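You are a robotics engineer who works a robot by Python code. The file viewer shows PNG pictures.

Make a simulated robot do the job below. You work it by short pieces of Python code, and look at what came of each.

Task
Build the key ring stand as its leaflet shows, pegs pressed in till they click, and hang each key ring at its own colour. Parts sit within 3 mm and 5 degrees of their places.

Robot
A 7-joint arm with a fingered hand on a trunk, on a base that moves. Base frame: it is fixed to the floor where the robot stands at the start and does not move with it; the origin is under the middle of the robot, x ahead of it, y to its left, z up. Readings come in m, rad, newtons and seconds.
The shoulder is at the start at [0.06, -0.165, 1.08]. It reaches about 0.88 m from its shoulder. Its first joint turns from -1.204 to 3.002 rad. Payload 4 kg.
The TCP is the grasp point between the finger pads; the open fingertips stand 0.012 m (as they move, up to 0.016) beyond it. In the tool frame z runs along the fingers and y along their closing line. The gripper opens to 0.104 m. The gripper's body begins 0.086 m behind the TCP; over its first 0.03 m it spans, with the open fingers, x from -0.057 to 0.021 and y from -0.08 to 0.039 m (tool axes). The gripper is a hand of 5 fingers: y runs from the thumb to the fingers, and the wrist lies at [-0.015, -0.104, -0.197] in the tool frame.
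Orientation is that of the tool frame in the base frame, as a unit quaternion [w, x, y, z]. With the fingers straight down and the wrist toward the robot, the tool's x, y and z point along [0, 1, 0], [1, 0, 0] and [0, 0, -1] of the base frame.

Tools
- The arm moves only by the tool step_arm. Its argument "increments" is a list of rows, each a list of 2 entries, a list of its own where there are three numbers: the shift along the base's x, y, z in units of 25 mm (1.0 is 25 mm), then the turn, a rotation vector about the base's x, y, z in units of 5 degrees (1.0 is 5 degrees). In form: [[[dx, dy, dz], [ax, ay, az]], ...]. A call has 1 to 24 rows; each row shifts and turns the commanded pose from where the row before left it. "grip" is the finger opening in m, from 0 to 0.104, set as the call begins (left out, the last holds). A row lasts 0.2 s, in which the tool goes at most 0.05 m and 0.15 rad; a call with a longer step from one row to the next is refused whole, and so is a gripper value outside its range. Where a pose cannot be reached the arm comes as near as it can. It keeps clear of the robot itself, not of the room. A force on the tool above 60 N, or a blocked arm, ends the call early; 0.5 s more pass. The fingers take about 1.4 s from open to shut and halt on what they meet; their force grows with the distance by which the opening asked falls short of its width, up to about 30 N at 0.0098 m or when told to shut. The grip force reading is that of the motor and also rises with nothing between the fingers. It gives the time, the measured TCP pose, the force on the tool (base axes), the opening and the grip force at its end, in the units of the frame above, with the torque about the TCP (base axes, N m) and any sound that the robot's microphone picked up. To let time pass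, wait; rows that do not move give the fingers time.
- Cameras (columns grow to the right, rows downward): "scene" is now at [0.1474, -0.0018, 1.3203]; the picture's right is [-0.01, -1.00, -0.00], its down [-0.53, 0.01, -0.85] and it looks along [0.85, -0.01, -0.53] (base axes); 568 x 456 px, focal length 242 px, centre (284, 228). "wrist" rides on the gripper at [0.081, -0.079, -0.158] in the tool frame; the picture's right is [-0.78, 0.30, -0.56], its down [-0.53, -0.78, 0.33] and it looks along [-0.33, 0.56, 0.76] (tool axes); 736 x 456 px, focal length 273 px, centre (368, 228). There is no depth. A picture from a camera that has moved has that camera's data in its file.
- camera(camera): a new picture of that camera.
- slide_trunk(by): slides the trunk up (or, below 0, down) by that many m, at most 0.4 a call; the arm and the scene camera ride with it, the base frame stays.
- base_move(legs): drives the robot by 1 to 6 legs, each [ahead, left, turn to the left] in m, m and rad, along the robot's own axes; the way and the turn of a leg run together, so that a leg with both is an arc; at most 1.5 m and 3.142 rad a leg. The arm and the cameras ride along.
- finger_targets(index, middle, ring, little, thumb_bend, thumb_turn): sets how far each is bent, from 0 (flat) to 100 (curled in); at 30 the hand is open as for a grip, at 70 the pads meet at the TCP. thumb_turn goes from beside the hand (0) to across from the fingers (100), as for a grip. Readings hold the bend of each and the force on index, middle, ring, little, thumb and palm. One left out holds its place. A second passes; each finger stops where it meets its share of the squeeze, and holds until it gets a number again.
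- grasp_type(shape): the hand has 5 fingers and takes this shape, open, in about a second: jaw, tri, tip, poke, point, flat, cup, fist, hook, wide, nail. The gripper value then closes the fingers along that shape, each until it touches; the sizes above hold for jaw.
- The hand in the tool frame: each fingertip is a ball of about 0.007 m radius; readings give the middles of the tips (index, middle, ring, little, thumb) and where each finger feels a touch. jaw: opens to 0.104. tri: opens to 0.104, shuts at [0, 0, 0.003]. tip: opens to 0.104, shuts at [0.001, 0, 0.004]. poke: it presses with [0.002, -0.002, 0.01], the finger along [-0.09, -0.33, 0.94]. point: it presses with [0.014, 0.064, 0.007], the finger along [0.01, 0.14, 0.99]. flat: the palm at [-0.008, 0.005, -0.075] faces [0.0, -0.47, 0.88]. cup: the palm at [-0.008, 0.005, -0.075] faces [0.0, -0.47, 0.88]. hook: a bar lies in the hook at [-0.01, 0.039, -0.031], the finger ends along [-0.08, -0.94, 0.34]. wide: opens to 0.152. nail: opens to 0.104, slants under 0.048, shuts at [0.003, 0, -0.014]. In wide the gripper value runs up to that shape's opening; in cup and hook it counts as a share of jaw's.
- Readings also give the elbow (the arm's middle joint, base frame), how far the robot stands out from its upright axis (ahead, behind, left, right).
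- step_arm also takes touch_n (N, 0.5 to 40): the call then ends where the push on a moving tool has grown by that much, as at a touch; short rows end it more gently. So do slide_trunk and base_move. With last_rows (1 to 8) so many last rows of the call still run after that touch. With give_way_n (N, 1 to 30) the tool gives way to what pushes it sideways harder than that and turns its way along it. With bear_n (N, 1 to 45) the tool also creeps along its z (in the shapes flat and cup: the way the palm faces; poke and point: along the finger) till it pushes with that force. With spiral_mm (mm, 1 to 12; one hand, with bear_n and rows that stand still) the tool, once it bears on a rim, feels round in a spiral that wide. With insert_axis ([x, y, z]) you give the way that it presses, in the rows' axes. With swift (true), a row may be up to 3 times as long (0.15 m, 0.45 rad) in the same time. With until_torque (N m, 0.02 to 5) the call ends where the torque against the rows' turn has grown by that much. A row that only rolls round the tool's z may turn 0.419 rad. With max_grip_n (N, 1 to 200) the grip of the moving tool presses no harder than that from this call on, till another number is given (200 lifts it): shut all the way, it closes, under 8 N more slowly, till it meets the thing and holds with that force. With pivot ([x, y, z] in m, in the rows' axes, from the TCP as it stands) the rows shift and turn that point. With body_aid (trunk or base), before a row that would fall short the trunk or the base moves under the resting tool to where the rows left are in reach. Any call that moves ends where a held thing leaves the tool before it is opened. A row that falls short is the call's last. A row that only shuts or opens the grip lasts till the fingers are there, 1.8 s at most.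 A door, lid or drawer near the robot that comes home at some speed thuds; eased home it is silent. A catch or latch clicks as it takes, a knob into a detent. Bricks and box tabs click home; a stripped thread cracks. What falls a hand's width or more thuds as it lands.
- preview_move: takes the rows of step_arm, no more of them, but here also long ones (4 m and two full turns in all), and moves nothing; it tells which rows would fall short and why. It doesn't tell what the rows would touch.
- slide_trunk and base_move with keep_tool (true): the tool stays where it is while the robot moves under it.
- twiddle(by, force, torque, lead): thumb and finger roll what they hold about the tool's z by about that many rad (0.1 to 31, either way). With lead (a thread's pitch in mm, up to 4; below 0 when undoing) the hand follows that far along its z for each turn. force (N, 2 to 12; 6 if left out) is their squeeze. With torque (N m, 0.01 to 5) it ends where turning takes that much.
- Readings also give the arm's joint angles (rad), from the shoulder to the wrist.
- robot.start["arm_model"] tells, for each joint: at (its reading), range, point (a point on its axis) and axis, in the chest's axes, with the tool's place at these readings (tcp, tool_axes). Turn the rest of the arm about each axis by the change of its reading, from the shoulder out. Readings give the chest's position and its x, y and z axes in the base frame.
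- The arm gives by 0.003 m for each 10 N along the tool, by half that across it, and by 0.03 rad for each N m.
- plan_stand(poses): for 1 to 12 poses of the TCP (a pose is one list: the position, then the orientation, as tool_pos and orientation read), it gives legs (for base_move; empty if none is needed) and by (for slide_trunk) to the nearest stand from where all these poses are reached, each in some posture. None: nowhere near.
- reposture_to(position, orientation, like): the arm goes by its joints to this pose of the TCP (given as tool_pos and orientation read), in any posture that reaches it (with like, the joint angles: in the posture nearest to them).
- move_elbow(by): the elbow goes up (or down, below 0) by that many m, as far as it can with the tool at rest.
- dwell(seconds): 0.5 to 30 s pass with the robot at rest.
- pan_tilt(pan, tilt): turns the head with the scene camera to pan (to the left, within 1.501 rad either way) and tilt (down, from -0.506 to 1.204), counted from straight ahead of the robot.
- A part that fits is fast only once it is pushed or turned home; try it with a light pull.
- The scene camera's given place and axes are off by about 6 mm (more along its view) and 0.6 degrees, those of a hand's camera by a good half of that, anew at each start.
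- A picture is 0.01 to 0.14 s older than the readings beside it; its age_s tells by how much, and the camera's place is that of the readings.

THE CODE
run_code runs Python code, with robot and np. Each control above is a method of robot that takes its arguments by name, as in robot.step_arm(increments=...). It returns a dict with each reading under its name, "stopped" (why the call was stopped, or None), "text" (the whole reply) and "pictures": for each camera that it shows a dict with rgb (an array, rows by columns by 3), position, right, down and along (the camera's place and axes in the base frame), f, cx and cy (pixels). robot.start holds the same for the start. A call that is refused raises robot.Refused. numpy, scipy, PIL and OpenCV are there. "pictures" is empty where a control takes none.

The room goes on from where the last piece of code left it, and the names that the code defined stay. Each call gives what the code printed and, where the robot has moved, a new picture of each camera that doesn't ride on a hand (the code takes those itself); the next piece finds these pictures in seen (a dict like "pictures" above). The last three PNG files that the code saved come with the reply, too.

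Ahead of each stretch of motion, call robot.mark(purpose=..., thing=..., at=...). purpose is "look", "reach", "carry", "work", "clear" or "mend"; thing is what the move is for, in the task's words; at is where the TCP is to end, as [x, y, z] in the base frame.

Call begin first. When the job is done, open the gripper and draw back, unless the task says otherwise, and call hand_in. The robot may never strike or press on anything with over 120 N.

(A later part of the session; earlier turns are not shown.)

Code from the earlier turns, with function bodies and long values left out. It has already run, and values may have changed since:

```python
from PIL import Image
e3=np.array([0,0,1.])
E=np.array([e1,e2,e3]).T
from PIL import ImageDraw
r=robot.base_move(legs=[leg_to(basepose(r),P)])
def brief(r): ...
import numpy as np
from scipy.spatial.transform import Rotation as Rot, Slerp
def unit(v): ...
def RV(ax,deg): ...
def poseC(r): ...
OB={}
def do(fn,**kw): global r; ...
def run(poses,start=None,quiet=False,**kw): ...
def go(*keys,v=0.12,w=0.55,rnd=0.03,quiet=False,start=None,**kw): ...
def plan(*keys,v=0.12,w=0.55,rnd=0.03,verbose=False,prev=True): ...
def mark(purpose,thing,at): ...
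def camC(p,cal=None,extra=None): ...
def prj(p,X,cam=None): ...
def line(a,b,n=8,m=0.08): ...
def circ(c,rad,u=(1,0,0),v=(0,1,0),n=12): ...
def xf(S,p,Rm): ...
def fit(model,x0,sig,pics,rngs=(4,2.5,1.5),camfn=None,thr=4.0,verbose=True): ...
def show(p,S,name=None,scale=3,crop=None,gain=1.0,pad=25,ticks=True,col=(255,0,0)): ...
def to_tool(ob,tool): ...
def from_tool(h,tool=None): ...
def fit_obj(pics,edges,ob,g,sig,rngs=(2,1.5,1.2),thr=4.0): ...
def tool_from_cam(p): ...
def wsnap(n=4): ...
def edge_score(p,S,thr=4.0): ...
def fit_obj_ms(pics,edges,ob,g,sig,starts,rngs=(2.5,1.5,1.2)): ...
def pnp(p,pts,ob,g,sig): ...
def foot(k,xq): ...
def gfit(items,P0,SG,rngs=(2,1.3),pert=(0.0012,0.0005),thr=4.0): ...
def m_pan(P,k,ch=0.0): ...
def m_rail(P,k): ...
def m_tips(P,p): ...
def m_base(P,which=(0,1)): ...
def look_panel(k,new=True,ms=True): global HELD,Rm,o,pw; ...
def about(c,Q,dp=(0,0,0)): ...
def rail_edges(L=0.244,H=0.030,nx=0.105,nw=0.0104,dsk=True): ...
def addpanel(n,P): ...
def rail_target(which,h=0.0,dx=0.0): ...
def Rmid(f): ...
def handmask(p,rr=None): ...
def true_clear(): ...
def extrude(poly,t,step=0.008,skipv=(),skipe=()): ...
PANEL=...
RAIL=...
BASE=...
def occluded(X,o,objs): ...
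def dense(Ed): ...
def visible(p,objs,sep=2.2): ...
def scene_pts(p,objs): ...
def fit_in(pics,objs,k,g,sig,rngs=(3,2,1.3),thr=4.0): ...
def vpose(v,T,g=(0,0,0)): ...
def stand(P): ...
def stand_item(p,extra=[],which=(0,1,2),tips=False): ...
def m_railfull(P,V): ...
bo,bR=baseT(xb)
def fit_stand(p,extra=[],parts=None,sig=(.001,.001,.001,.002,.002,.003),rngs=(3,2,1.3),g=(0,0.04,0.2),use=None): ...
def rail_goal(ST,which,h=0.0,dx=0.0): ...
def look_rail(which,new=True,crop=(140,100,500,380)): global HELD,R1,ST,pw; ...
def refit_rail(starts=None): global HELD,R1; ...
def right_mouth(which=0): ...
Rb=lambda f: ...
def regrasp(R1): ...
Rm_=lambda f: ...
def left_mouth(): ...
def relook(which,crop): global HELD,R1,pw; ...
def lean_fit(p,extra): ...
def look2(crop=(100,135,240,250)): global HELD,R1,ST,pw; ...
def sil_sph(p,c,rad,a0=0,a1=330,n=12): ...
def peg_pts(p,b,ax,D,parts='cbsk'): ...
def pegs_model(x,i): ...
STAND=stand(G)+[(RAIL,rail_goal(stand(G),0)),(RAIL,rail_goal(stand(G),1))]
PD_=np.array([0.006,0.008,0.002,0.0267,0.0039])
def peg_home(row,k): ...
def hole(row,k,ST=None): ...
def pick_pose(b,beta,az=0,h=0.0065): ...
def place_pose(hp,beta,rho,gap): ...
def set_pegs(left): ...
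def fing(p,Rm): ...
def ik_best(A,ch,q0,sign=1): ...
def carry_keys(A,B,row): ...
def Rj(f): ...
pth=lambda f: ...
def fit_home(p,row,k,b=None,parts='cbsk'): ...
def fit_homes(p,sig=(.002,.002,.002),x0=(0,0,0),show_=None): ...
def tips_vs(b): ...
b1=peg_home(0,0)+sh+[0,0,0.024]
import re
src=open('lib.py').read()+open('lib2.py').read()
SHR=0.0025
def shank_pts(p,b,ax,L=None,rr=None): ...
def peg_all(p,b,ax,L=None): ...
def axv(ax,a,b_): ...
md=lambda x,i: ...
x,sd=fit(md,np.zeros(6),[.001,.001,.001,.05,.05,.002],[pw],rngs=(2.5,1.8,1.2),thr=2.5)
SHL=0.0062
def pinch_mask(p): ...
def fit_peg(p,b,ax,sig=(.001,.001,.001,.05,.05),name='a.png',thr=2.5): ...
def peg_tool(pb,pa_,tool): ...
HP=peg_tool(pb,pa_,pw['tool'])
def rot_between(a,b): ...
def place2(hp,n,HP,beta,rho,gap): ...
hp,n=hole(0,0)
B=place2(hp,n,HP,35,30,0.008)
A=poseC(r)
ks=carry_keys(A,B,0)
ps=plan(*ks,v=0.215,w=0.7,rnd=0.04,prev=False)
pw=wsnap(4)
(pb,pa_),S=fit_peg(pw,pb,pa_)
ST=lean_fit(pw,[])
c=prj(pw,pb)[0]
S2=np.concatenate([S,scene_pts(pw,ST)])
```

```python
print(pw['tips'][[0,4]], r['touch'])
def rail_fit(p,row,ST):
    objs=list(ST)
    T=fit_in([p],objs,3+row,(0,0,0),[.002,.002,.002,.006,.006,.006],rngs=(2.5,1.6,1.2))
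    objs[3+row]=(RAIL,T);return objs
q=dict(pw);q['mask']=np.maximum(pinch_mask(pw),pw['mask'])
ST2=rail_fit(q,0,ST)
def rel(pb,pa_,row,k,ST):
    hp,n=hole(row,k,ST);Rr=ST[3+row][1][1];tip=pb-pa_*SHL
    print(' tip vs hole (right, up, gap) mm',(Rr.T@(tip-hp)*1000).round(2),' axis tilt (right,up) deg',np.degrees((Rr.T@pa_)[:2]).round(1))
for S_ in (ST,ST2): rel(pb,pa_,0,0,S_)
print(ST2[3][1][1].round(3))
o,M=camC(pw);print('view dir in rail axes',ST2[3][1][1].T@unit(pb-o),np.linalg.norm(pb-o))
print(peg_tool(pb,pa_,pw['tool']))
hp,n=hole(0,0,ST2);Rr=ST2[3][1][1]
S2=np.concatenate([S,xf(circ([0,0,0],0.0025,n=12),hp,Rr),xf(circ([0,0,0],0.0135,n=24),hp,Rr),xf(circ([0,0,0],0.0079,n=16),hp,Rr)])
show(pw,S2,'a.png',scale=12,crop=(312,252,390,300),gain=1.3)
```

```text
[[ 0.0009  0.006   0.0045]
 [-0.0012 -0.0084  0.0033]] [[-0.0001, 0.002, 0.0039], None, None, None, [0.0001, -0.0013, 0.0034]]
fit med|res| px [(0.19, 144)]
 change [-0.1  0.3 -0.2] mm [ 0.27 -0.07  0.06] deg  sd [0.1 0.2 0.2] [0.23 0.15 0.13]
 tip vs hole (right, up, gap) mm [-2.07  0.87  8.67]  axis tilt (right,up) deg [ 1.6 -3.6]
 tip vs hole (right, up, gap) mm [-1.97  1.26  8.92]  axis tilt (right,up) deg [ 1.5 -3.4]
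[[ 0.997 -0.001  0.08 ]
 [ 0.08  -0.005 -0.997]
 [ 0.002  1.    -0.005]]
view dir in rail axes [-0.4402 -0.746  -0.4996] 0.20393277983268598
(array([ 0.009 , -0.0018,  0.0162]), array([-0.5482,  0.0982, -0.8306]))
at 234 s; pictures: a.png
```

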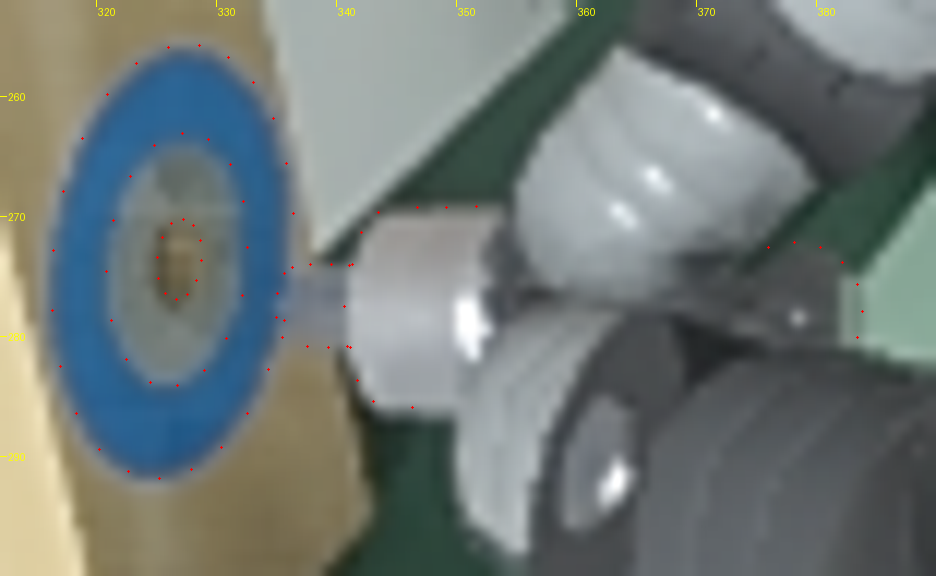

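```python
def aim(pb,pa_,row,k,ST,gap,fr=1.0,off=(0,0)):
    hp,n=hole(row,k,ST);Rr=ST[3+row][1][1];tip=pb-pa_*SHL
    Q=Rot.from_rotvec(Rot.from_matrix(rot_between(pa_,n)).as_rotvec()*fr).as_matrix()
    pt,Rt=pw['tool'];return hp+n*gap+Rr[:,:2]@np.array(off)+Q@(pt-tip),Q@Rt
def look_peg(row,k,ST,HP,name='a.png',sig=(.0007,.0007,.0007,.03,.04)):
    global pw
    pw=wsnap(4)
    pb,pa_=pw['tool'][0]+pw['tool'][1]@HP[0],pw['tool'][1]@HP[1]
    (pb,pa_),S=fit_peg(pw,pb,pa_,sig=sig)
    q=dict(pw);q['mask']=np.maximum(pinch_mask(pw),pw['mask'])
    m=Image.fromarray(q['mask']);d=ImageDraw.Draw(m);uv=prj(pw,np.array([pb-pa_*SHL,pb,pb+pa_*0.03]))
    d.line([tuple(uv[0]),tuple(uv[1])],fill=255,width=10);d.line([tuple(uv[1]),tuple(uv[2])],fill=255,width=22);d.ellipse([uv[1][0]-6,uv[1][1]-11,uv[1][0]+6,uv[1][1]+11],fill=255);q['mask']=np.array(m)
    ST=rail_fit(q,row,ST);rel(pb,pa_,row,k,ST)
    hp,n=hole(row,k,ST);Rr=ST[3+row][1][1];c=prj(pw,pb)[0]
    S2=np.concatenate([S,xf(circ([0,0,0],0.0025,n=12),hp,Rr),xf(circ([0,0,0],0.0135,n=24),hp,Rr),xf(circ([0,0,0],0.0079,n=16),hp,Rr)])
    show(pw,S2,name,scale=12,crop=(int(c[0]-32),int(c[1]-26),int(c[0]+46),int(c[1]+24)),gain=1.3)
    HP=peg_tool(pb,pa_,pw['tool']);print(' in hand',HP,'tips',pw['tips'][[0,4]].tolist())
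    return pb,pa_,ST,HP
HP=peg_tool(pb,pa_,pw['tool'])
mark('work','silver peg',hole(0,0)[0]-bR[:,1]*0.014)
go(aim(pb,pa_,0,0,ST2,0.002,fr=0.8),start=pw['tool'],v=0.02,w=0.2,rnd=0.003)
pb,pa_,ST2,HP=look_peg(0,0,ST2,HP)
```

```text
stopped None | tcpC [0.227  0.4425 1.1291] F [ 0.6609  0.6027 -0.3   ] M [-0.0027  0.0096  0.01  ] w 0.0011 gf 4.7
  axesC [0.69  0.606 0.395] [ 0.521 -0.037 -0.853] [-0.502  0.795 -0.342] q [1.58, -0.077, -1.646, 1.052, -2.126, 1.173, 0.436]
  ff [3.5, 0.0, 0.0, 0.0, 3.5, 0.0] bend [70.0, 100.0, 100.0, 100.0, 70.0, 100.0] baseC [ 0.4221 -0.276 ] 90.1 chestz 1.2994 elbowC [0.541  0.1188 1.301 ]
  >> touch: [[0.0005, 0.002, 0.0035], -, -, -, [0.0002, -0.0023, 0.0039]] | joints allow a turn about the tool's z of: [3.665, -1.745]
fit med|res| px [(0.19, 28)]
 peg change [-0.  -0.   0.1] [-0.1 -0.7] sd [0.3 0.3 0.5] [1.3 0.9]
fit med|res| px [(0.23, 137)]
 change [-1.9  1.4 -0. ] mm [0.18 0.02 0.01] deg  sd [0.1 0.2 0.2] [0.24 0.15 0.12]
 tip vs hole (right, up, gap) mm [-0.57 -0.12  1.86]  axis tilt (right,up) deg [ 0.8 -1.1]
 in hand (array([ 0.009 , -0.0019,  0.0161]), array([-0.5487,  0.1103, -0.8287])) tips [[0.0014, 0.0073, 0.0046], [-0.0012, -0.0084, 0.0033]]
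at 235 s; pictures: scene, a.png
```

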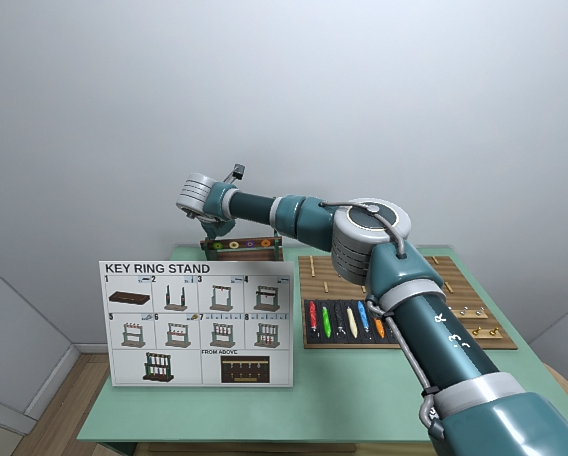

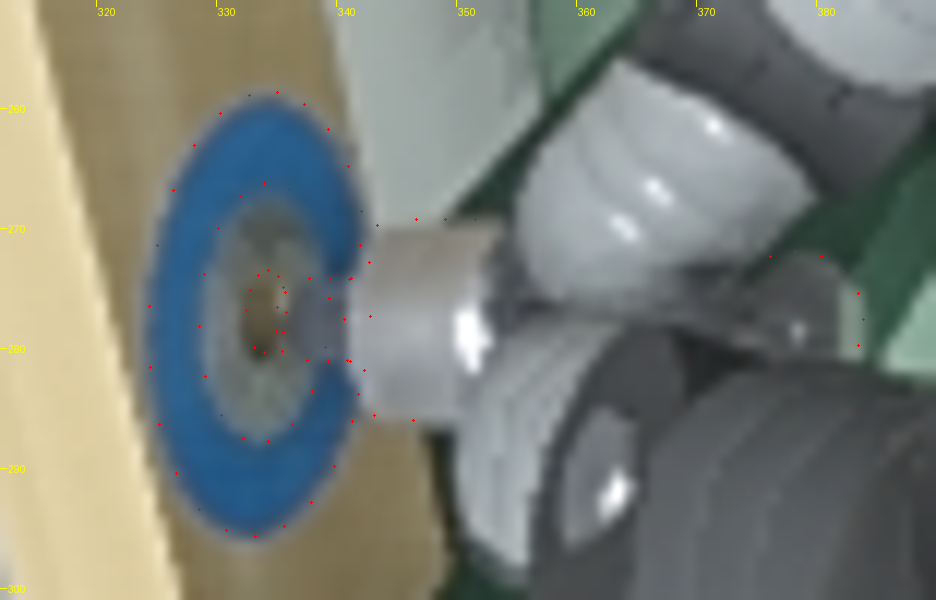

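```python
def push(n,dist,lat=np.zeros(3),step=0.001,**kw):
    k=max(1,int(round(abs(dist)/step)));rows=[]
    for i in range(k):
        d=-n*dist/k+(lat if i==0 else 0);rows.append([(E@d/0.025).tolist(),[0,0,0]])
    do('step_arm',increments=rows,**kw);brief(r)
hp,n=hole(0,0,ST2);Rr=ST2[3][1][1]
push(n,0.008,Rr[:,0]*0.0003,touch_n=3)
pb,pa_,ST2,HP=look_peg(0,0,ST2,HP)
```

```text
stopped None | tcpC [0.2271 0.4501 1.1296] F [-0.9368 -1.0965  0.4   ] M [-0.0054  0.0192 -0.02  ] w 0.0004 gf 4.4
  axesC [0.69  0.606 0.395] [ 0.521 -0.037 -0.853] [-0.502  0.795 -0.342] q [1.574, -0.094, -1.642, 1.0, -2.117, 1.155, 0.403]
  ff [3.8, 0.0, 0.0, 0.0, 4.1, 0.0] bend [68.0, 99.0, 100.0, 100.0, 71.0, 100.0] baseC [ 0.4221 -0.276 ] 90.1 chestz 1.2994 elbowC [0.5376 0.1179 1.2962]
  >> touch: [[0.0004, 0.0031, 0.0044], -, -, -, [0.0013, -0.0026, 0.0051]] | joints allow a turn about the tool's z of: [3.665, -1.745]
fit med|res| px [(0.28, 25)]
 peg change [ 0. -0. -0.] [ 0. -0.] sd [0.4 0.4 0.5] [1.2 1.6]
fit med|res| px [(0.35, 66)]
 change [-0.3 -0.7  2.2] mm [ 0.1   0.17 -0.17] deg  sd [0.2 0.3 0.4] [0.29 0.25 0.18]
 tip vs hole (right, up, gap) mm [ 0.74 -2.36 -5.58]  axis tilt (right,up) deg [ 1.  -1.2]
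 in hand (array([ 0.009 , -0.0019,  0.0161]), array([-0.5487,  0.1103, -0.8287])) tips [[0.0021, 0.0073, 0.004], [0.0001, -0.0069, 0.003]]
at 237 s; pictures: scene, a.png
```

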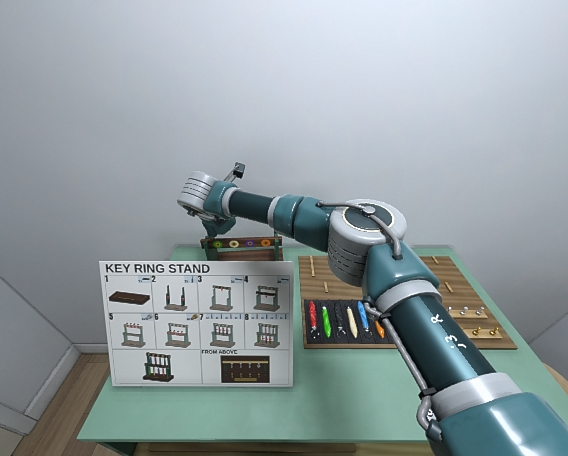

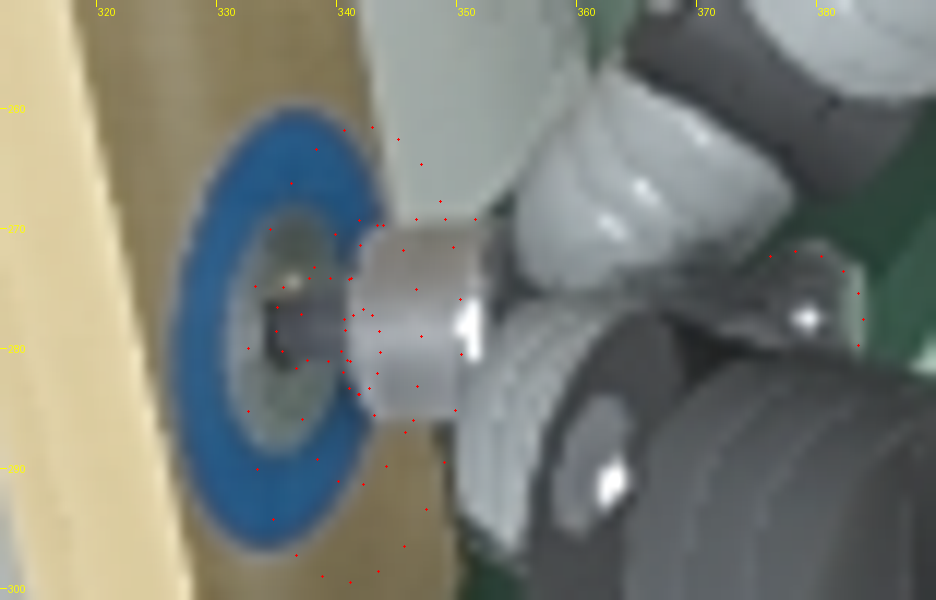

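```python
def frame_parts(x,piv=0.898):
    # x: base shift(3), yaw, sway, rock left, rock right
    T0=vpose(np.r_[x[:3],0,0,x[3]],STAND[0][1]);out=[(BASE,T0)];Rb=T0[1];c=T0[0].copy();c[2]=piv+x[2]
    def rk(T,a):
        Q=Rot.from_rotvec(-Rb[:,0]*a).as_matrix();return c+Q@(T[0]-c),Q@T[1]
    for j in (1,2):
        T=from_tool(to_tool(STAND[j][1],STAND[0][1]),T0);T=vpose(np.r_[0,0,0,Rb[:,1]*x[4]],T,(0.012,0,0))
        side=0 if (T[0]-T0[0])@Rb[:,0]<0 else 1
        out.append((PANEL,rk(T,x[5+side])))
    for j in range(3,len(STAND)):
        T=from_tool(to_tool(STAND[j][1],STAND[0][1]),T0);T=(T[0]+Rb[:,0]*x[4]*(T[0][2]-0.90),T[1]);T=rk(T,(x[5]+x[6])/2)
        T=(T[0],RV([0,0,1],np.degrees((x[6]-x[5])*(T[0][2]-piv)/0.21))@T[1])
        out.append((STAND[j][0],T))
    return out
def frame_fit(p,x0,starts=None,sig=(.0015,.0015,.0015,.002,.01,.01,.01),rngs=(3,2,1.3)):
    best=None
    for dx in (starts or [np.zeros(7)]):
        xs=np.array(x0)+dx;V=visible(p,frame_parts(xs))
        md=lambda x,i:np.concatenate([xf(M['E'][V[j]],*T) for j,(M,T) in enumerate(frame_parts(x))])
        x,sd=fit(md,xs,sig,[p],rngs,verbose=False);s_=edge_score(p,md(x,0))
        if best is None or s_>best[0]: best=(s_,x)
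    x=best[1];print(' base shift',(x[:3]*1000).round(1),'yaw',np.degrees(x[3]).round(2),'sway',np.degrees(x[4]).round(2),'rock L,R',np.degrees(x[5:]).round(2),'score',round(best[0]));return x,frame_parts(x)
st=[np.r_[0,dy,0,0,0,a,b_] for dy,a,b_ in [(0,0,0),(0,.025,.025),(0,.025,0),(0,.025,.012),(0.005,0,0)]]
xF,STf=frame_fit(pw,[.0005,-.001,.0005,0,0,0,0],st)
show(pw,scene_pts(pw,STf),'b.png',scale=2.5,crop=(200,0,560,360))
```

```text
base shift [ 0.3 -2.4  1.6] yaw -0.1 sway 0.1 rock L,R [1.97 0.17] score 204
at 237 s; pictures: b.png
```

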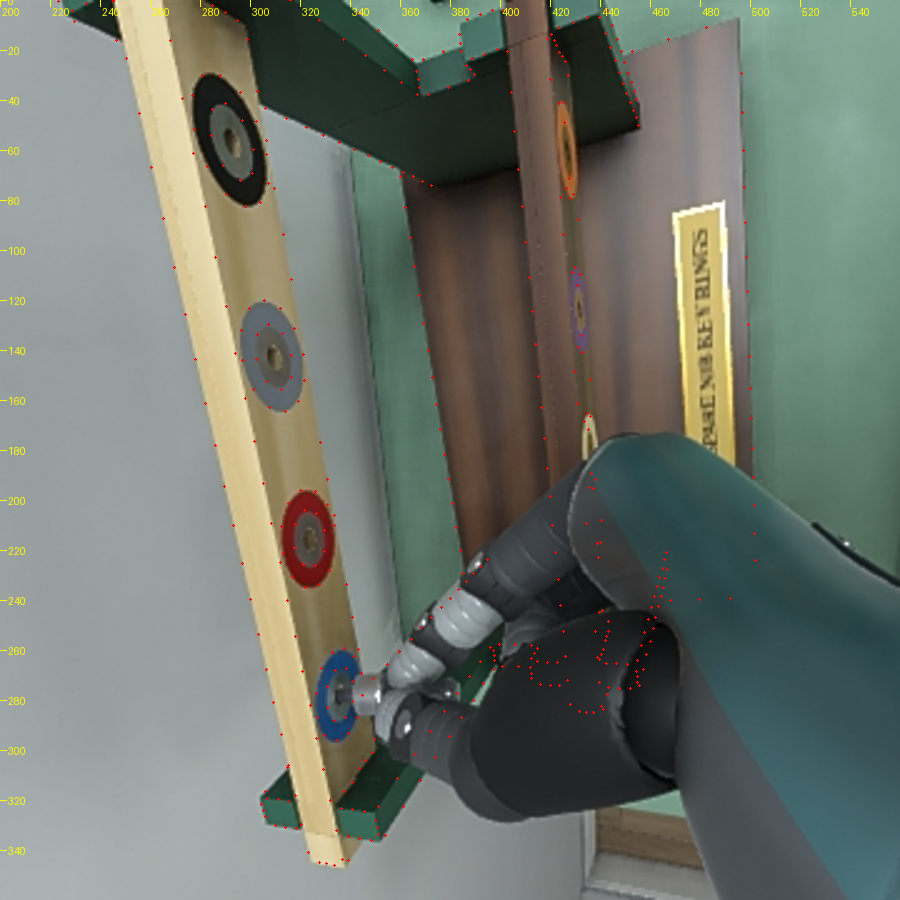

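```python
pb,pa_,ST2,HP=look_peg(0,0,STf,HP,sig=(.0007,.0007,.0007,.03,.04))
pw8=wsnap(12)
from PIL import Image
im=Image.fromarray(np.clip(pw8['rgb'][262:294,322:360]*1.6,0,255).astype(np.uint8)).resize((38*24,32*24),Image.BICUBIC);im.save('b.png')
do('dwell',seconds=0.5) if False else None
```

```text
fit med|res| px [(0.33, 26)]
 peg change [0. 0. 0.] [-0. -0.] sd [0.4 0.3 0.5] [1.4 0. ]
fit med|res| px [(0.25, 134)]
 change [-0.   0.1  0.1] mm [0.5  0.14 0.12] deg  sd [0.1 0.2 0.2] [0.24 0.16 0.12]
 tip vs hole (right, up, gap) mm [-0.08 -0.62 -0.08]  axis tilt (right,up) deg [ 2.8 -2.3]
 in hand (array([ 0.009 , -0.0019,  0.0161]), array([-0.5487,  0.1103, -0.8287])) tips [[0.0021, 0.0073, 0.004], [0.0001, -0.0069, 0.003]]
at 237 s; pictures: a.png, b.png
```

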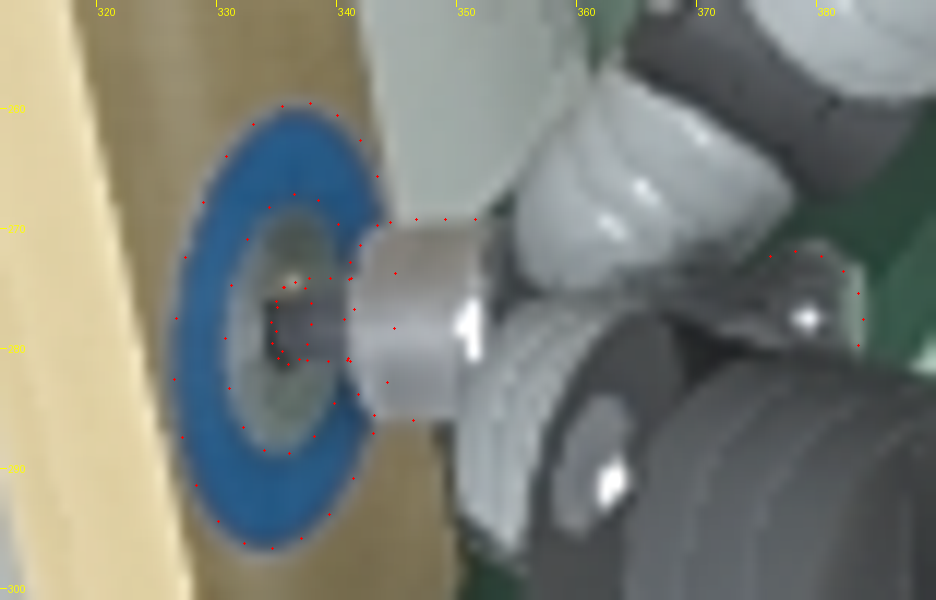

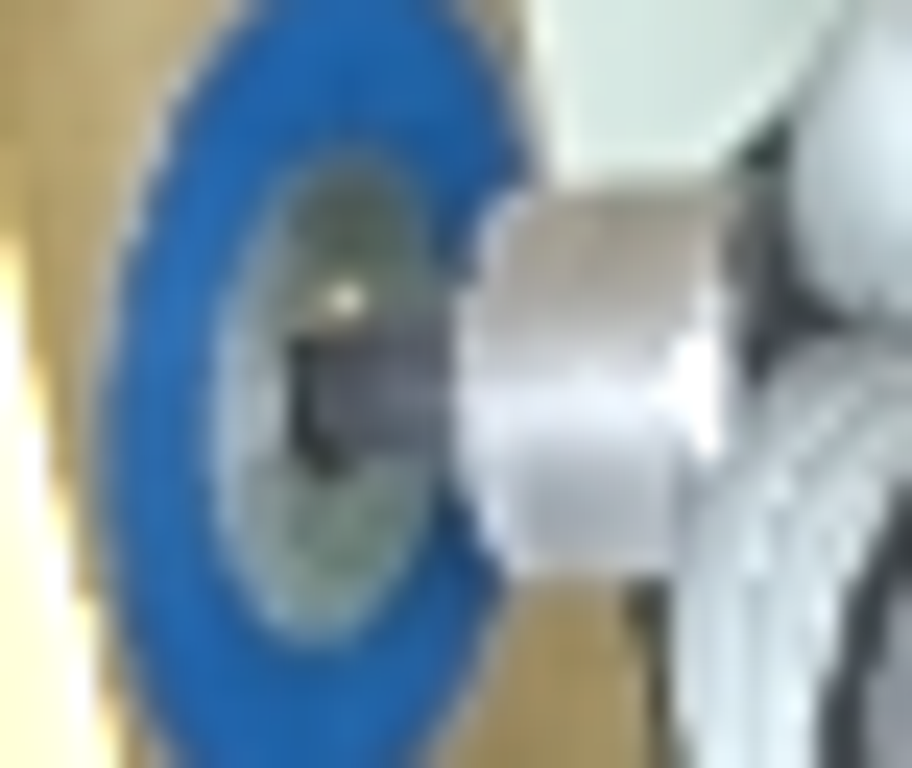

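```python
def nudge(d,rv=None,rows=2,still=2,**kw):
    rv=np.zeros(3) if rv is None else rv
    do('step_arm',increments=[[(E@d/0.025/rows).tolist(),(E@rv/np.radians(5)/rows).tolist()]]*rows+[[[0,0,0],[0,0,0]]]*still,**kw);brief(r)
def zoom(p,box,name,sc=20,gain=1.5):
    Image.fromarray(np.clip(p['rgb'][box[1]:box[3],box[0]:box[2]]*gain,0,255).astype(np.uint8)).resize(((box[2]-box[0])*sc,(box[3]-box[1])*sc),Image.BICUBIC).save(name)
Rr=ST2[3][1][1]
nudge(Rr[:,1]*0.0009+Rr[:,0]*0.0002)
pw=wsnap(8)
xF,STf=frame_fit(pw,xF,[np.r_[0,0,0,0,0,a,0] for a in (0,-.015,-.03)])
pb,pa_,ST2,HP=look_peg(0,0,STf,HP)
zoom(pw,(322,262,360,294),'b.png')
```

```text
stopped None | tcpC [0.2275 0.4486 1.1318] F [ 0.1071 -1.1129  0.1   ] M [-0.0192 -0.0054  0.02  ] w 0.0004 gf 5.0
  axesC [0.69  0.606 0.395] [ 0.521 -0.037 -0.853] [-0.502  0.795 -0.342] q [1.576, -0.093, -1.641, 1.002, -2.115, 1.157, 0.401]
  ff [4.0, 0.0, 0.0, 0.0, 3.7, 0.1] bend [68.0, 99.0, 100.0, 100.0, 71.0, 100.0] baseC [ 0.4221 -0.276 ] 90.1 chestz 1.2994 elbowC [0.5342 0.1187 1.2985]
  >> mean force: [-0.38, -1.03, -0.49] | touch: [[0.0004, 0.0034, 0.0049], -, -, -, [0.0003, -0.0018, 0.0041]] | joints allow a turn about the tool's z of: [3.665, -1.745]
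 base shift [ 0.1 -2.   1.8] yaw -0.15 sway 0.02 rock L,R [1.98 0.26] score 199
fit med|res| px [(0.31, 27)]
 peg change [-0. -0. -0.] [-0. -0.] sd [0.3 0.3 0.5] [1.4 0. ]
fit med|res| px [(0.24, 135)]
 change [ 0.  -0.   0.2] mm [0.56 0.11 0.1 ] deg  sd [0.1 0.1 0.2] [0.24 0.15 0.11]
 tip vs hole (right, up, gap) mm [ 0.25  0.47 -0.51]  axis tilt (right,up) deg [ 2.8 -2.2]
 in hand (array([ 0.009 , -0.0019,  0.0161]), array([-0.5487,  0.1103, -0.8287])) tips [[0.0021, 0.0073, 0.004], [0.0001, -0.0069, 0.003]]
at 238 s; pictures: scene, a.png, b.png
```

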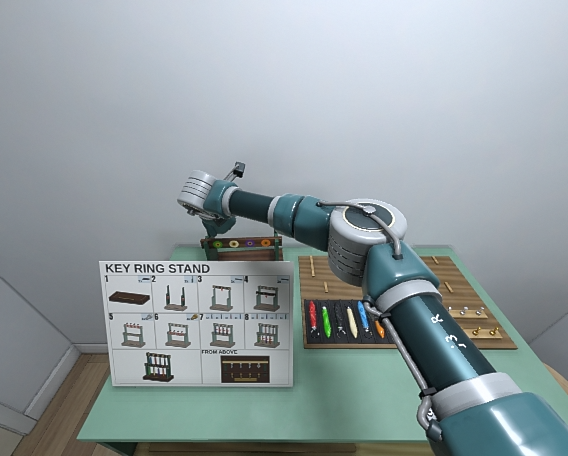

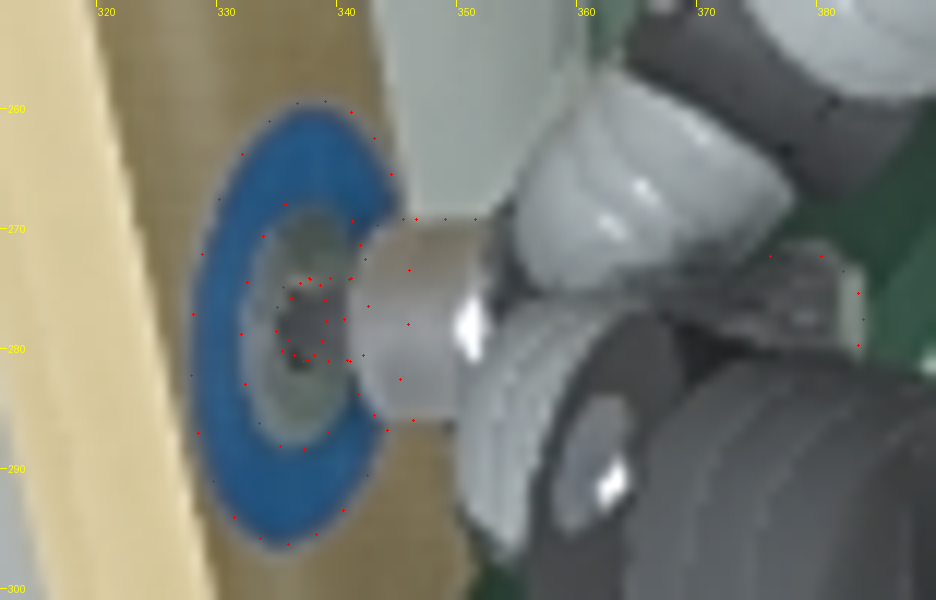

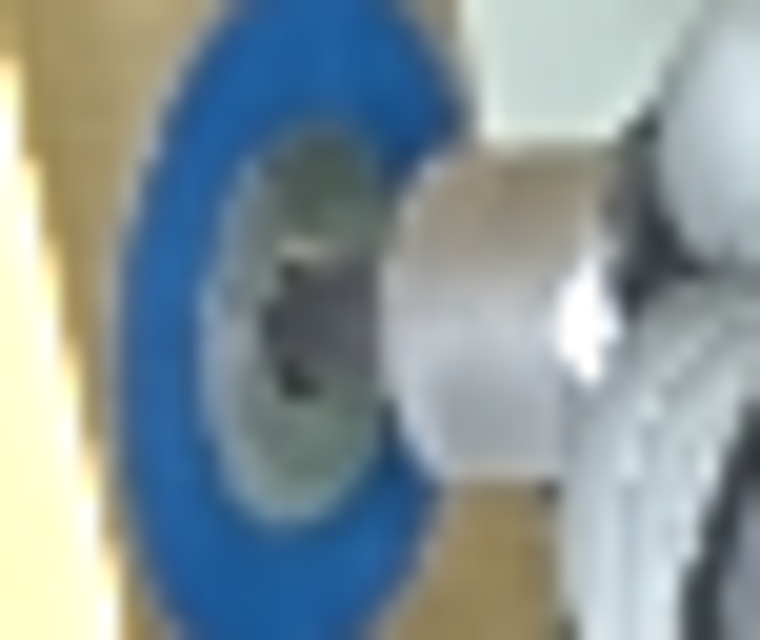

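```python
def peg_all(p,b,ax,L=None):
    o,M=camC(p);ax=unit(ax);k=b+ax*PD_[3];wv=unit(o-k);a2=unit(ax-wv*(ax@wv));v=np.cross(wv,a2)
    t=np.radians(np.linspace(-115,115,11))[:,None]
    K=np.c_[k+PD_[4]*(np.cos(t)*a2+np.sin(t)*v),-np.sin(t)*a2+np.cos(t)*v]
    return np.concatenate([peg_pts(p,b,ax,PD_,'cbs'),K,shank_pts(p,b,ax,L)])
pb,pa_,ST2,HP=look_peg(0,0,STf,HP,name='c.png')
hp,n=hole(0,0,ST2)
push(n,0.006,step=0.0006,touch_n=4)
pw=wsnap(8)
xF,STf=frame_fit(pw,xF,[np.r_[0,0,0,0,0,a,b_] for a,b_ in ((0,0),(-.015,0),(.015,0),(.02,.02))])
zoom(pw,(322,255,392,300),'b.png',13)
show(pw,scene_pts(pw,STf),'a.png',scale=2.5,crop=(200,0,560,360))
```

```text
fit med|res| px [(0.17, 29)]
 peg change [-0.2 -0.2  0.1] [ 0.7 -2.3] sd [0.3 0.3 0.5] [1.2 0.9]
fit med|res| px [(0.24, 135)]
 change [ 0.  -0.   0.2] mm [0.55 0.11 0.09] deg  sd [0.1 0.1 0.2] [0.24 0.15 0.11]
 tip vs hole (right, up, gap) mm [-0.17  0.78 -0.29]  axis tilt (right,up) deg [ 4.6 -3.8]
 in hand (array([ 0.0088, -0.0021,  0.016 ]), array([-0.5363,  0.1504, -0.8305])) tips [[0.0021, 0.0073, 0.004], [0.0001, -0.0069, 0.003]]
stopped None | tcpC [0.2269 0.4543 1.1298] F [-0.365  -3.1172  0.    ] M [-0.0042 -0.022   0.03  ] w 0.0018 gf 9.6
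  axesC [0.69  0.606 0.395] [ 0.521 -0.037 -0.853] [-0.502  0.795 -0.342] q [1.573, -0.108, -1.639, 0.963, -2.108, 1.147, 0.377]
  ff [9.7, 0.1, 0.0, 0.0, 8.7, 0.1] bend [70.0, 100.0, 100.0, 100.0, 69.0, 100.0] baseC [ 0.4221 -0.2761] 90.1 chestz 1.2993 elbowC [0.5289 0.1211 1.2961]
  >> touch: [[0.0008, 0.0016, 0.0049], -, -, -, [-0.0008, -0.0021, 0.0038]] | joints allow a turn about the tool's z of: [3.665, -1.745]
 base shift [ 0.3 -1.1  2.2] yaw -0.18 sway 0.2 rock L,R [2.37 2.07] score 182
at 240 s; pictures: scene, c.png, b.png, a.png
```

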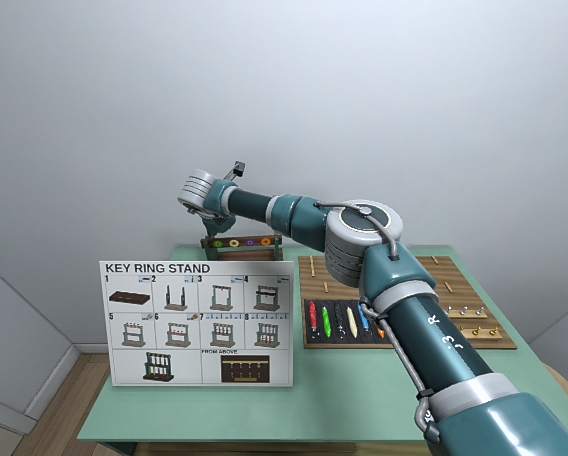

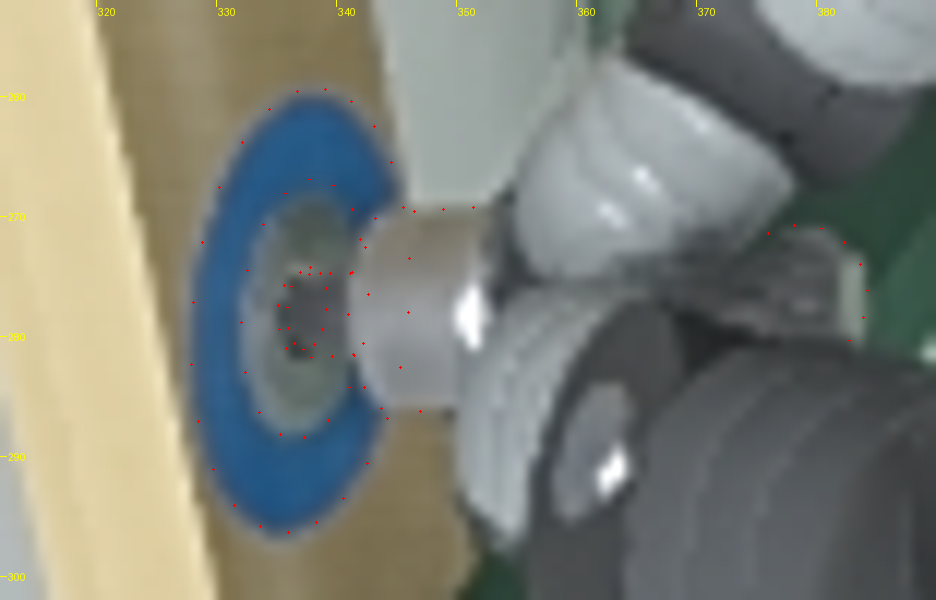

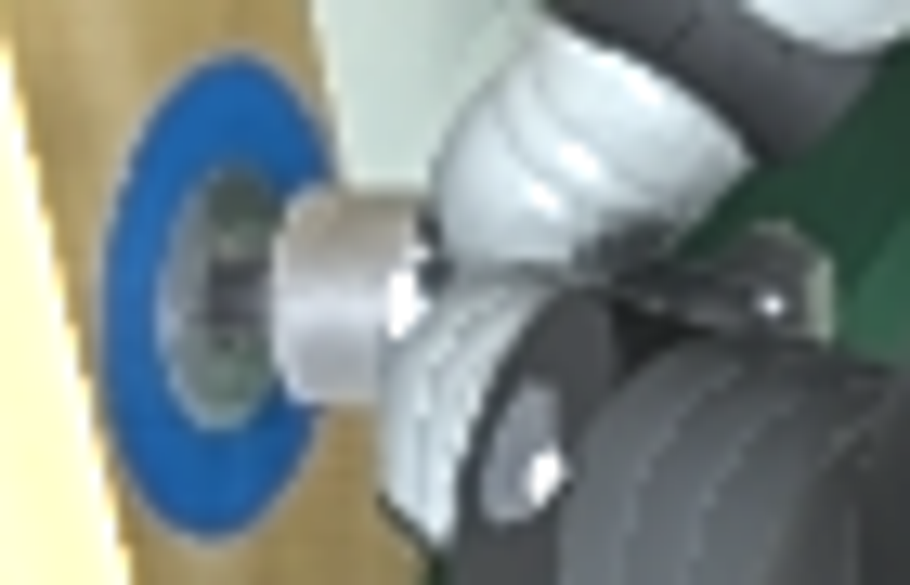

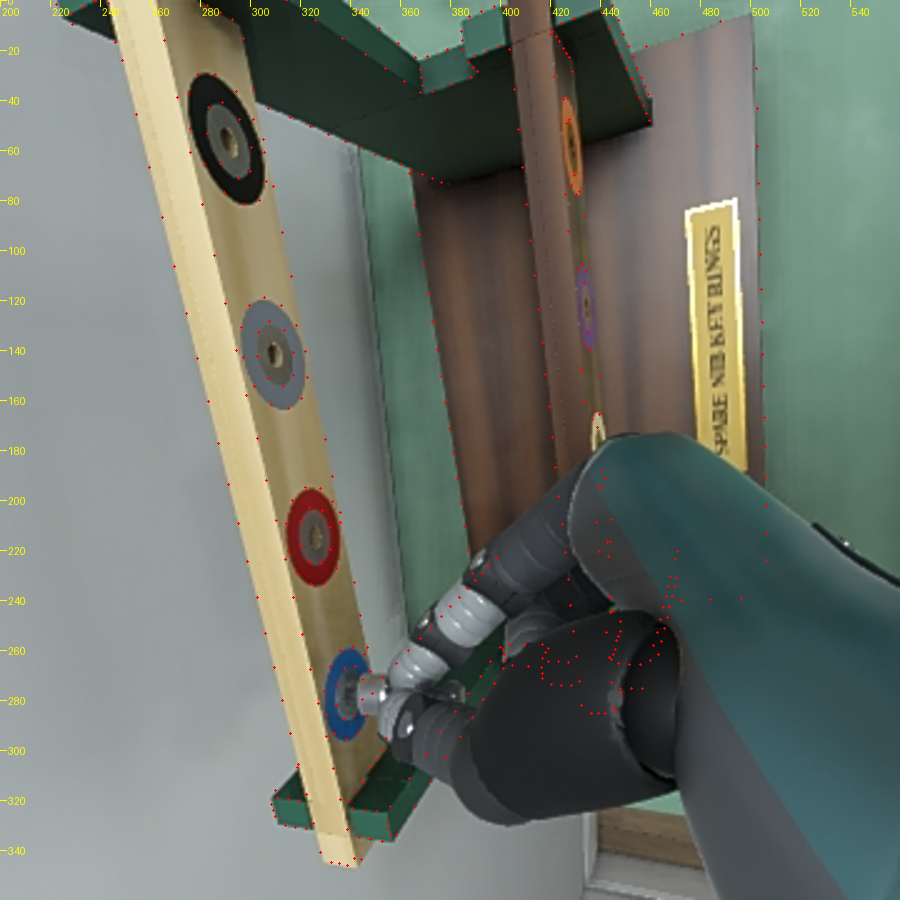

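```python
hp,n=hole(0,0,STf)
push(n,0.005,step=0.0005,touch_n=6)
pw=wsnap(8)
xF,STf=frame_fit(pw,xF,[np.r_[0,dy,0,0,0,a,b_] for dy,a,b_ in ((0,0,0),(0,-.015,-.015),(0,.015,0.015),(.003,0,0))])
zoom(pw,(322,255,392,300),'b.png',13)
show(pw,scene_pts(pw,STf),'a.png',scale=2.5,crop=(200,0,560,360))
```

```text
stopped None | tcpC [0.2268 0.459  1.1307] F [ 0.3265 -6.6628 -0.9   ] M [-0.0247  0.0138 -0.04  ] w 0.002 gf 10.1
  axesC [0.689 0.607 0.396] [ 0.523 -0.039 -0.851] [-0.502  0.793 -0.345] q [1.571, -0.122, -1.635, 0.925, -2.101, 1.138, 0.354]
  ff [10.8, 0.1, 0.1, 0.0, 10.5, 0.1] bend [70.0, 100.0, 100.0, 100.0, 69.0, 100.0] baseC [ 0.4221 -0.2761] 90.1 chestz 1.3003 elbowC [0.5245 0.1173 1.2984]
  >> touch: [[0.0009, 0.0023, 0.0048], -, -, -, [-0.0003, -0.0015, 0.004]] | joints allow a turn about the tool's z of: [3.491, -1.745]
 base shift [-0.6 -2.9  1.8] yaw -0.2 sway -0.25 rock L,R [2.75 2.23] score 177
at 242 s; pictures: scene, b.png, a.png
```

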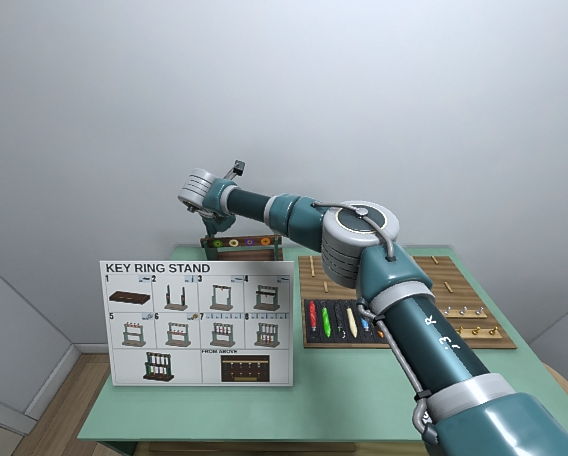

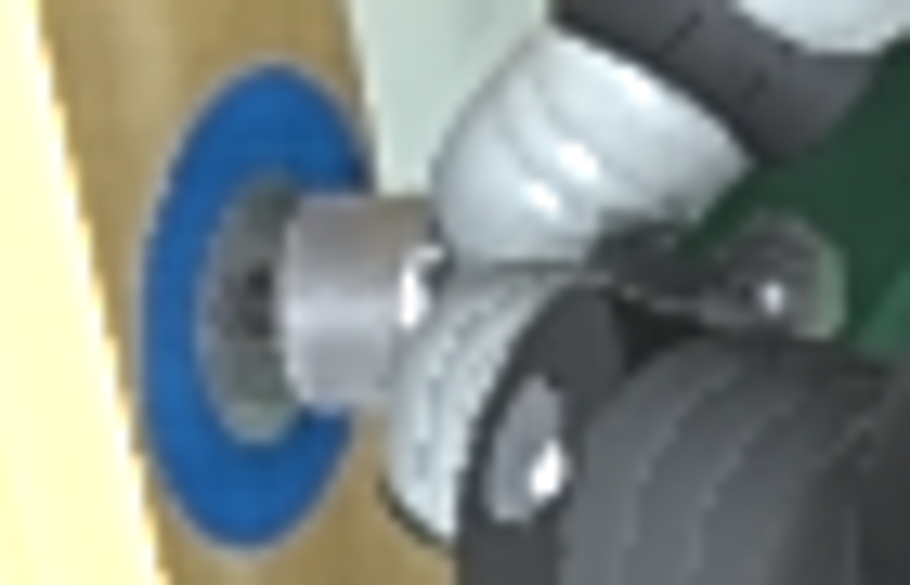

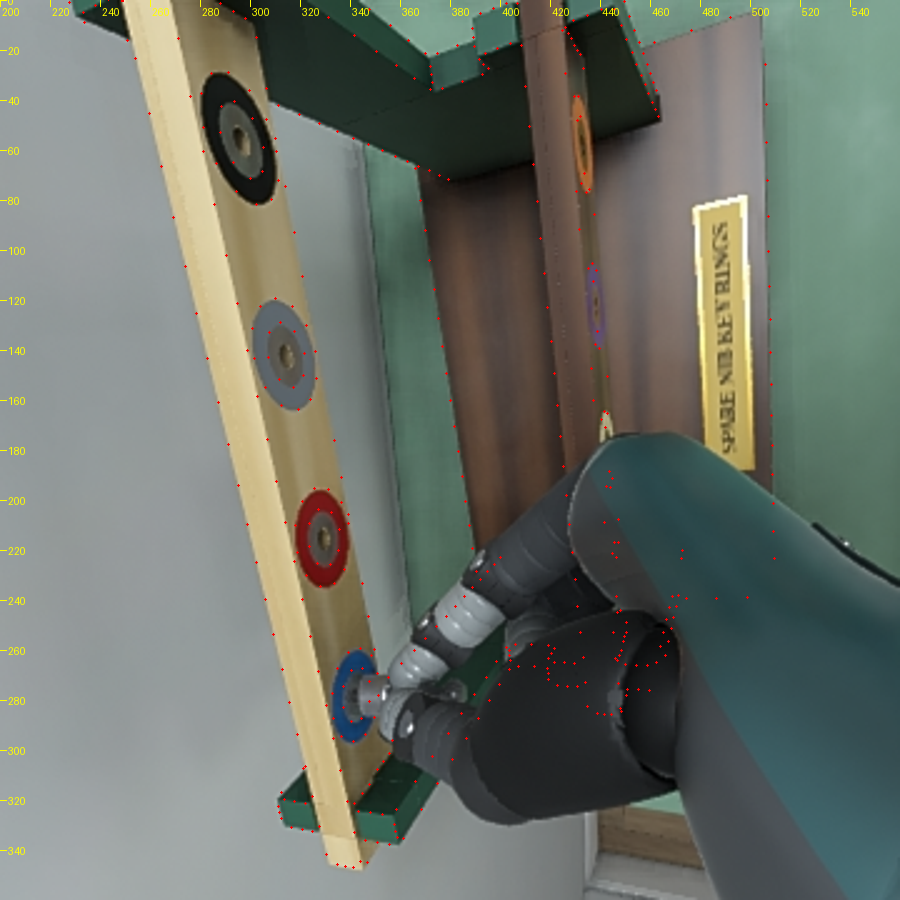

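```python
push(n,0.005,step=0.0005,touch_n=8)
pw=wsnap(8)
xF,STf=frame_fit(pw,xF,[np.r_[0,dy,0,0,0,a,b_] for dy,a,b_ in ((0,0,0),(0,-.015,-.015),(0,.015,0.015),(.003,0,0))])
zoom(pw,(322,255,392,300),'b.png',13)
show(pw,scene_pts(pw,STf),'a.png',scale=2.5,crop=(200,0,560,360))
```

```text
stopped None | tcpC [0.2251 0.4616 1.1308] F [ 0.8711 -8.5873  1.3   ] M [-0.0123  0.0069  0.    ] w 0.0021 gf 9.8
  axesC [0.692 0.604 0.395] [ 0.522 -0.042 -0.852] [-0.498  0.796 -0.345] q [1.567, -0.138, -1.632, 0.885, -2.093, 1.131, 0.332]
  ff [10.6, 0.0, 0.0, 0.0, 12.4, 0.0] bend [70.0, 100.0, 100.0, 100.0, 69.0, 100.0] baseC [ 0.4221 -0.2761] 90.1 chestz 1.3005 elbowC [0.5183 0.1182 1.2964]
  >> touch: [[0.0011, 0.0032, 0.0052], -, -, -, [0.0001, -0.0028, 0.0038]] | joints allow a turn about the tool's z of: [3.491, -1.745] | heard: snap
 base shift [ 0.2 -1.8  3.7] yaw -0.2 sway -0.21 rock L,R [2.8  2.41] score 163
at 245 s; pictures: scene, b.png, a.png
```

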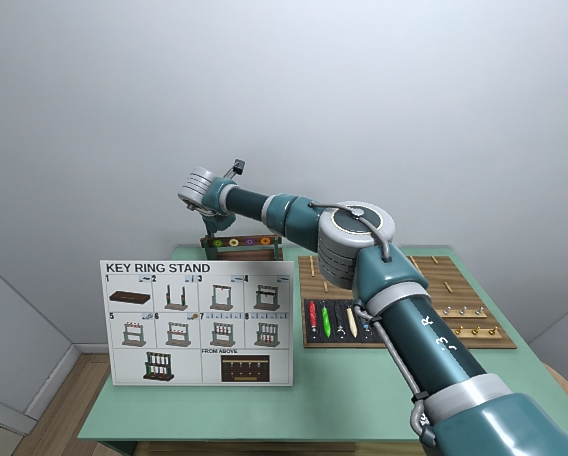

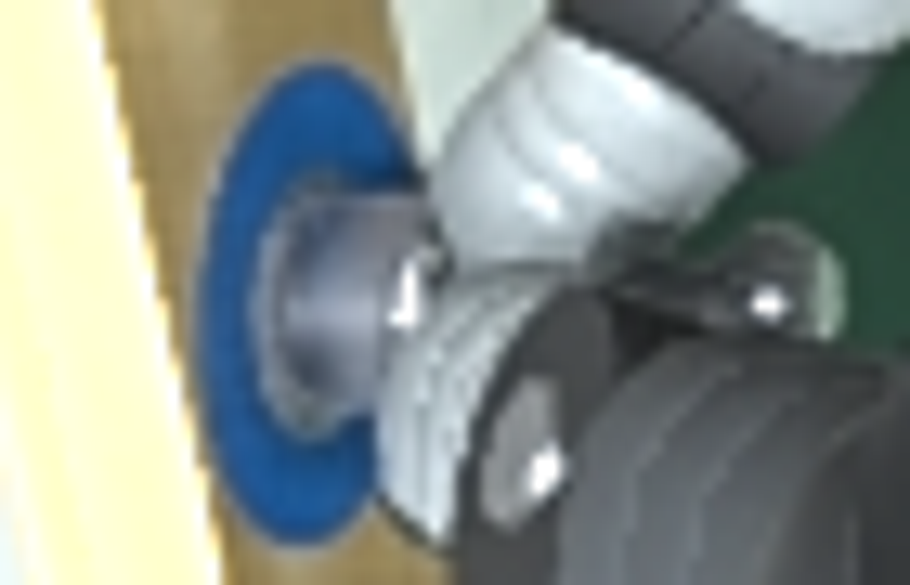

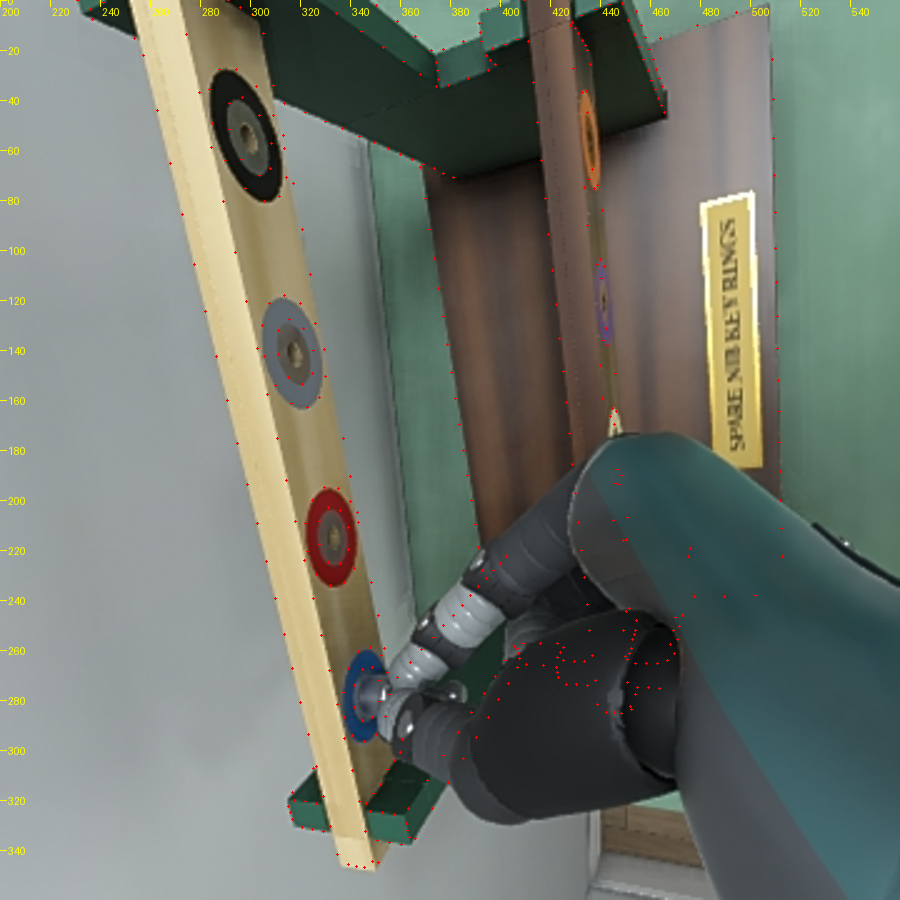

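```python
n0=hole(0,0)[1]
nudge(n0*0.013+[0,0,-0.0008],rows=6,still=2)
pw=wsnap(8)
xF,STf=frame_fit(pw,np.r_[xF[:5],0,0],[np.r_[0,0,0,0,0,a,b_] for a,b_ in ((0,0),(-.012,0),(0,0.03),(0.012,0.012),(-.012,-.012))])
zoom(pw,(322,255,392,300),'b.png',13)
show(pw,scene_pts(pw,STf),'a.png',scale=2.5,crop=(200,0,560,360))
```

```text
stopped None | tcpC [0.2278 0.4549 1.1298] F [ 0.4938 -0.276   0.4   ] M [ 0.0056  0.0536 -0.01  ] w 0.0009 gf 9.9
  axesC [0.692 0.602 0.398] [ 0.524 -0.041 -0.85 ] [-0.495  0.797 -0.344] q [1.574, -0.108, -1.639, 0.965, -2.11, 1.152, 0.387]
  ff [0.0, 0.1, 0.0, 0.0, 0.1, 0.1] bend [71.0, 100.0, 100.0, 100.0, 71.0, 100.0] baseC [ 0.4221 -0.276 ] 90.0 chestz 1.3 elbowC [0.5322 0.1191 1.2993]
  >> mean force: [-0.21, 1.86, 1.56] | joints allow a turn about the tool's z of: [3.665, -1.745]
 base shift [ 0.8 -3.   2.1] yaw -0.27 sway -0.29 rock L,R [2.44 0.33] score 158
at 247 s; pictures: scene, b.png, a.png
```

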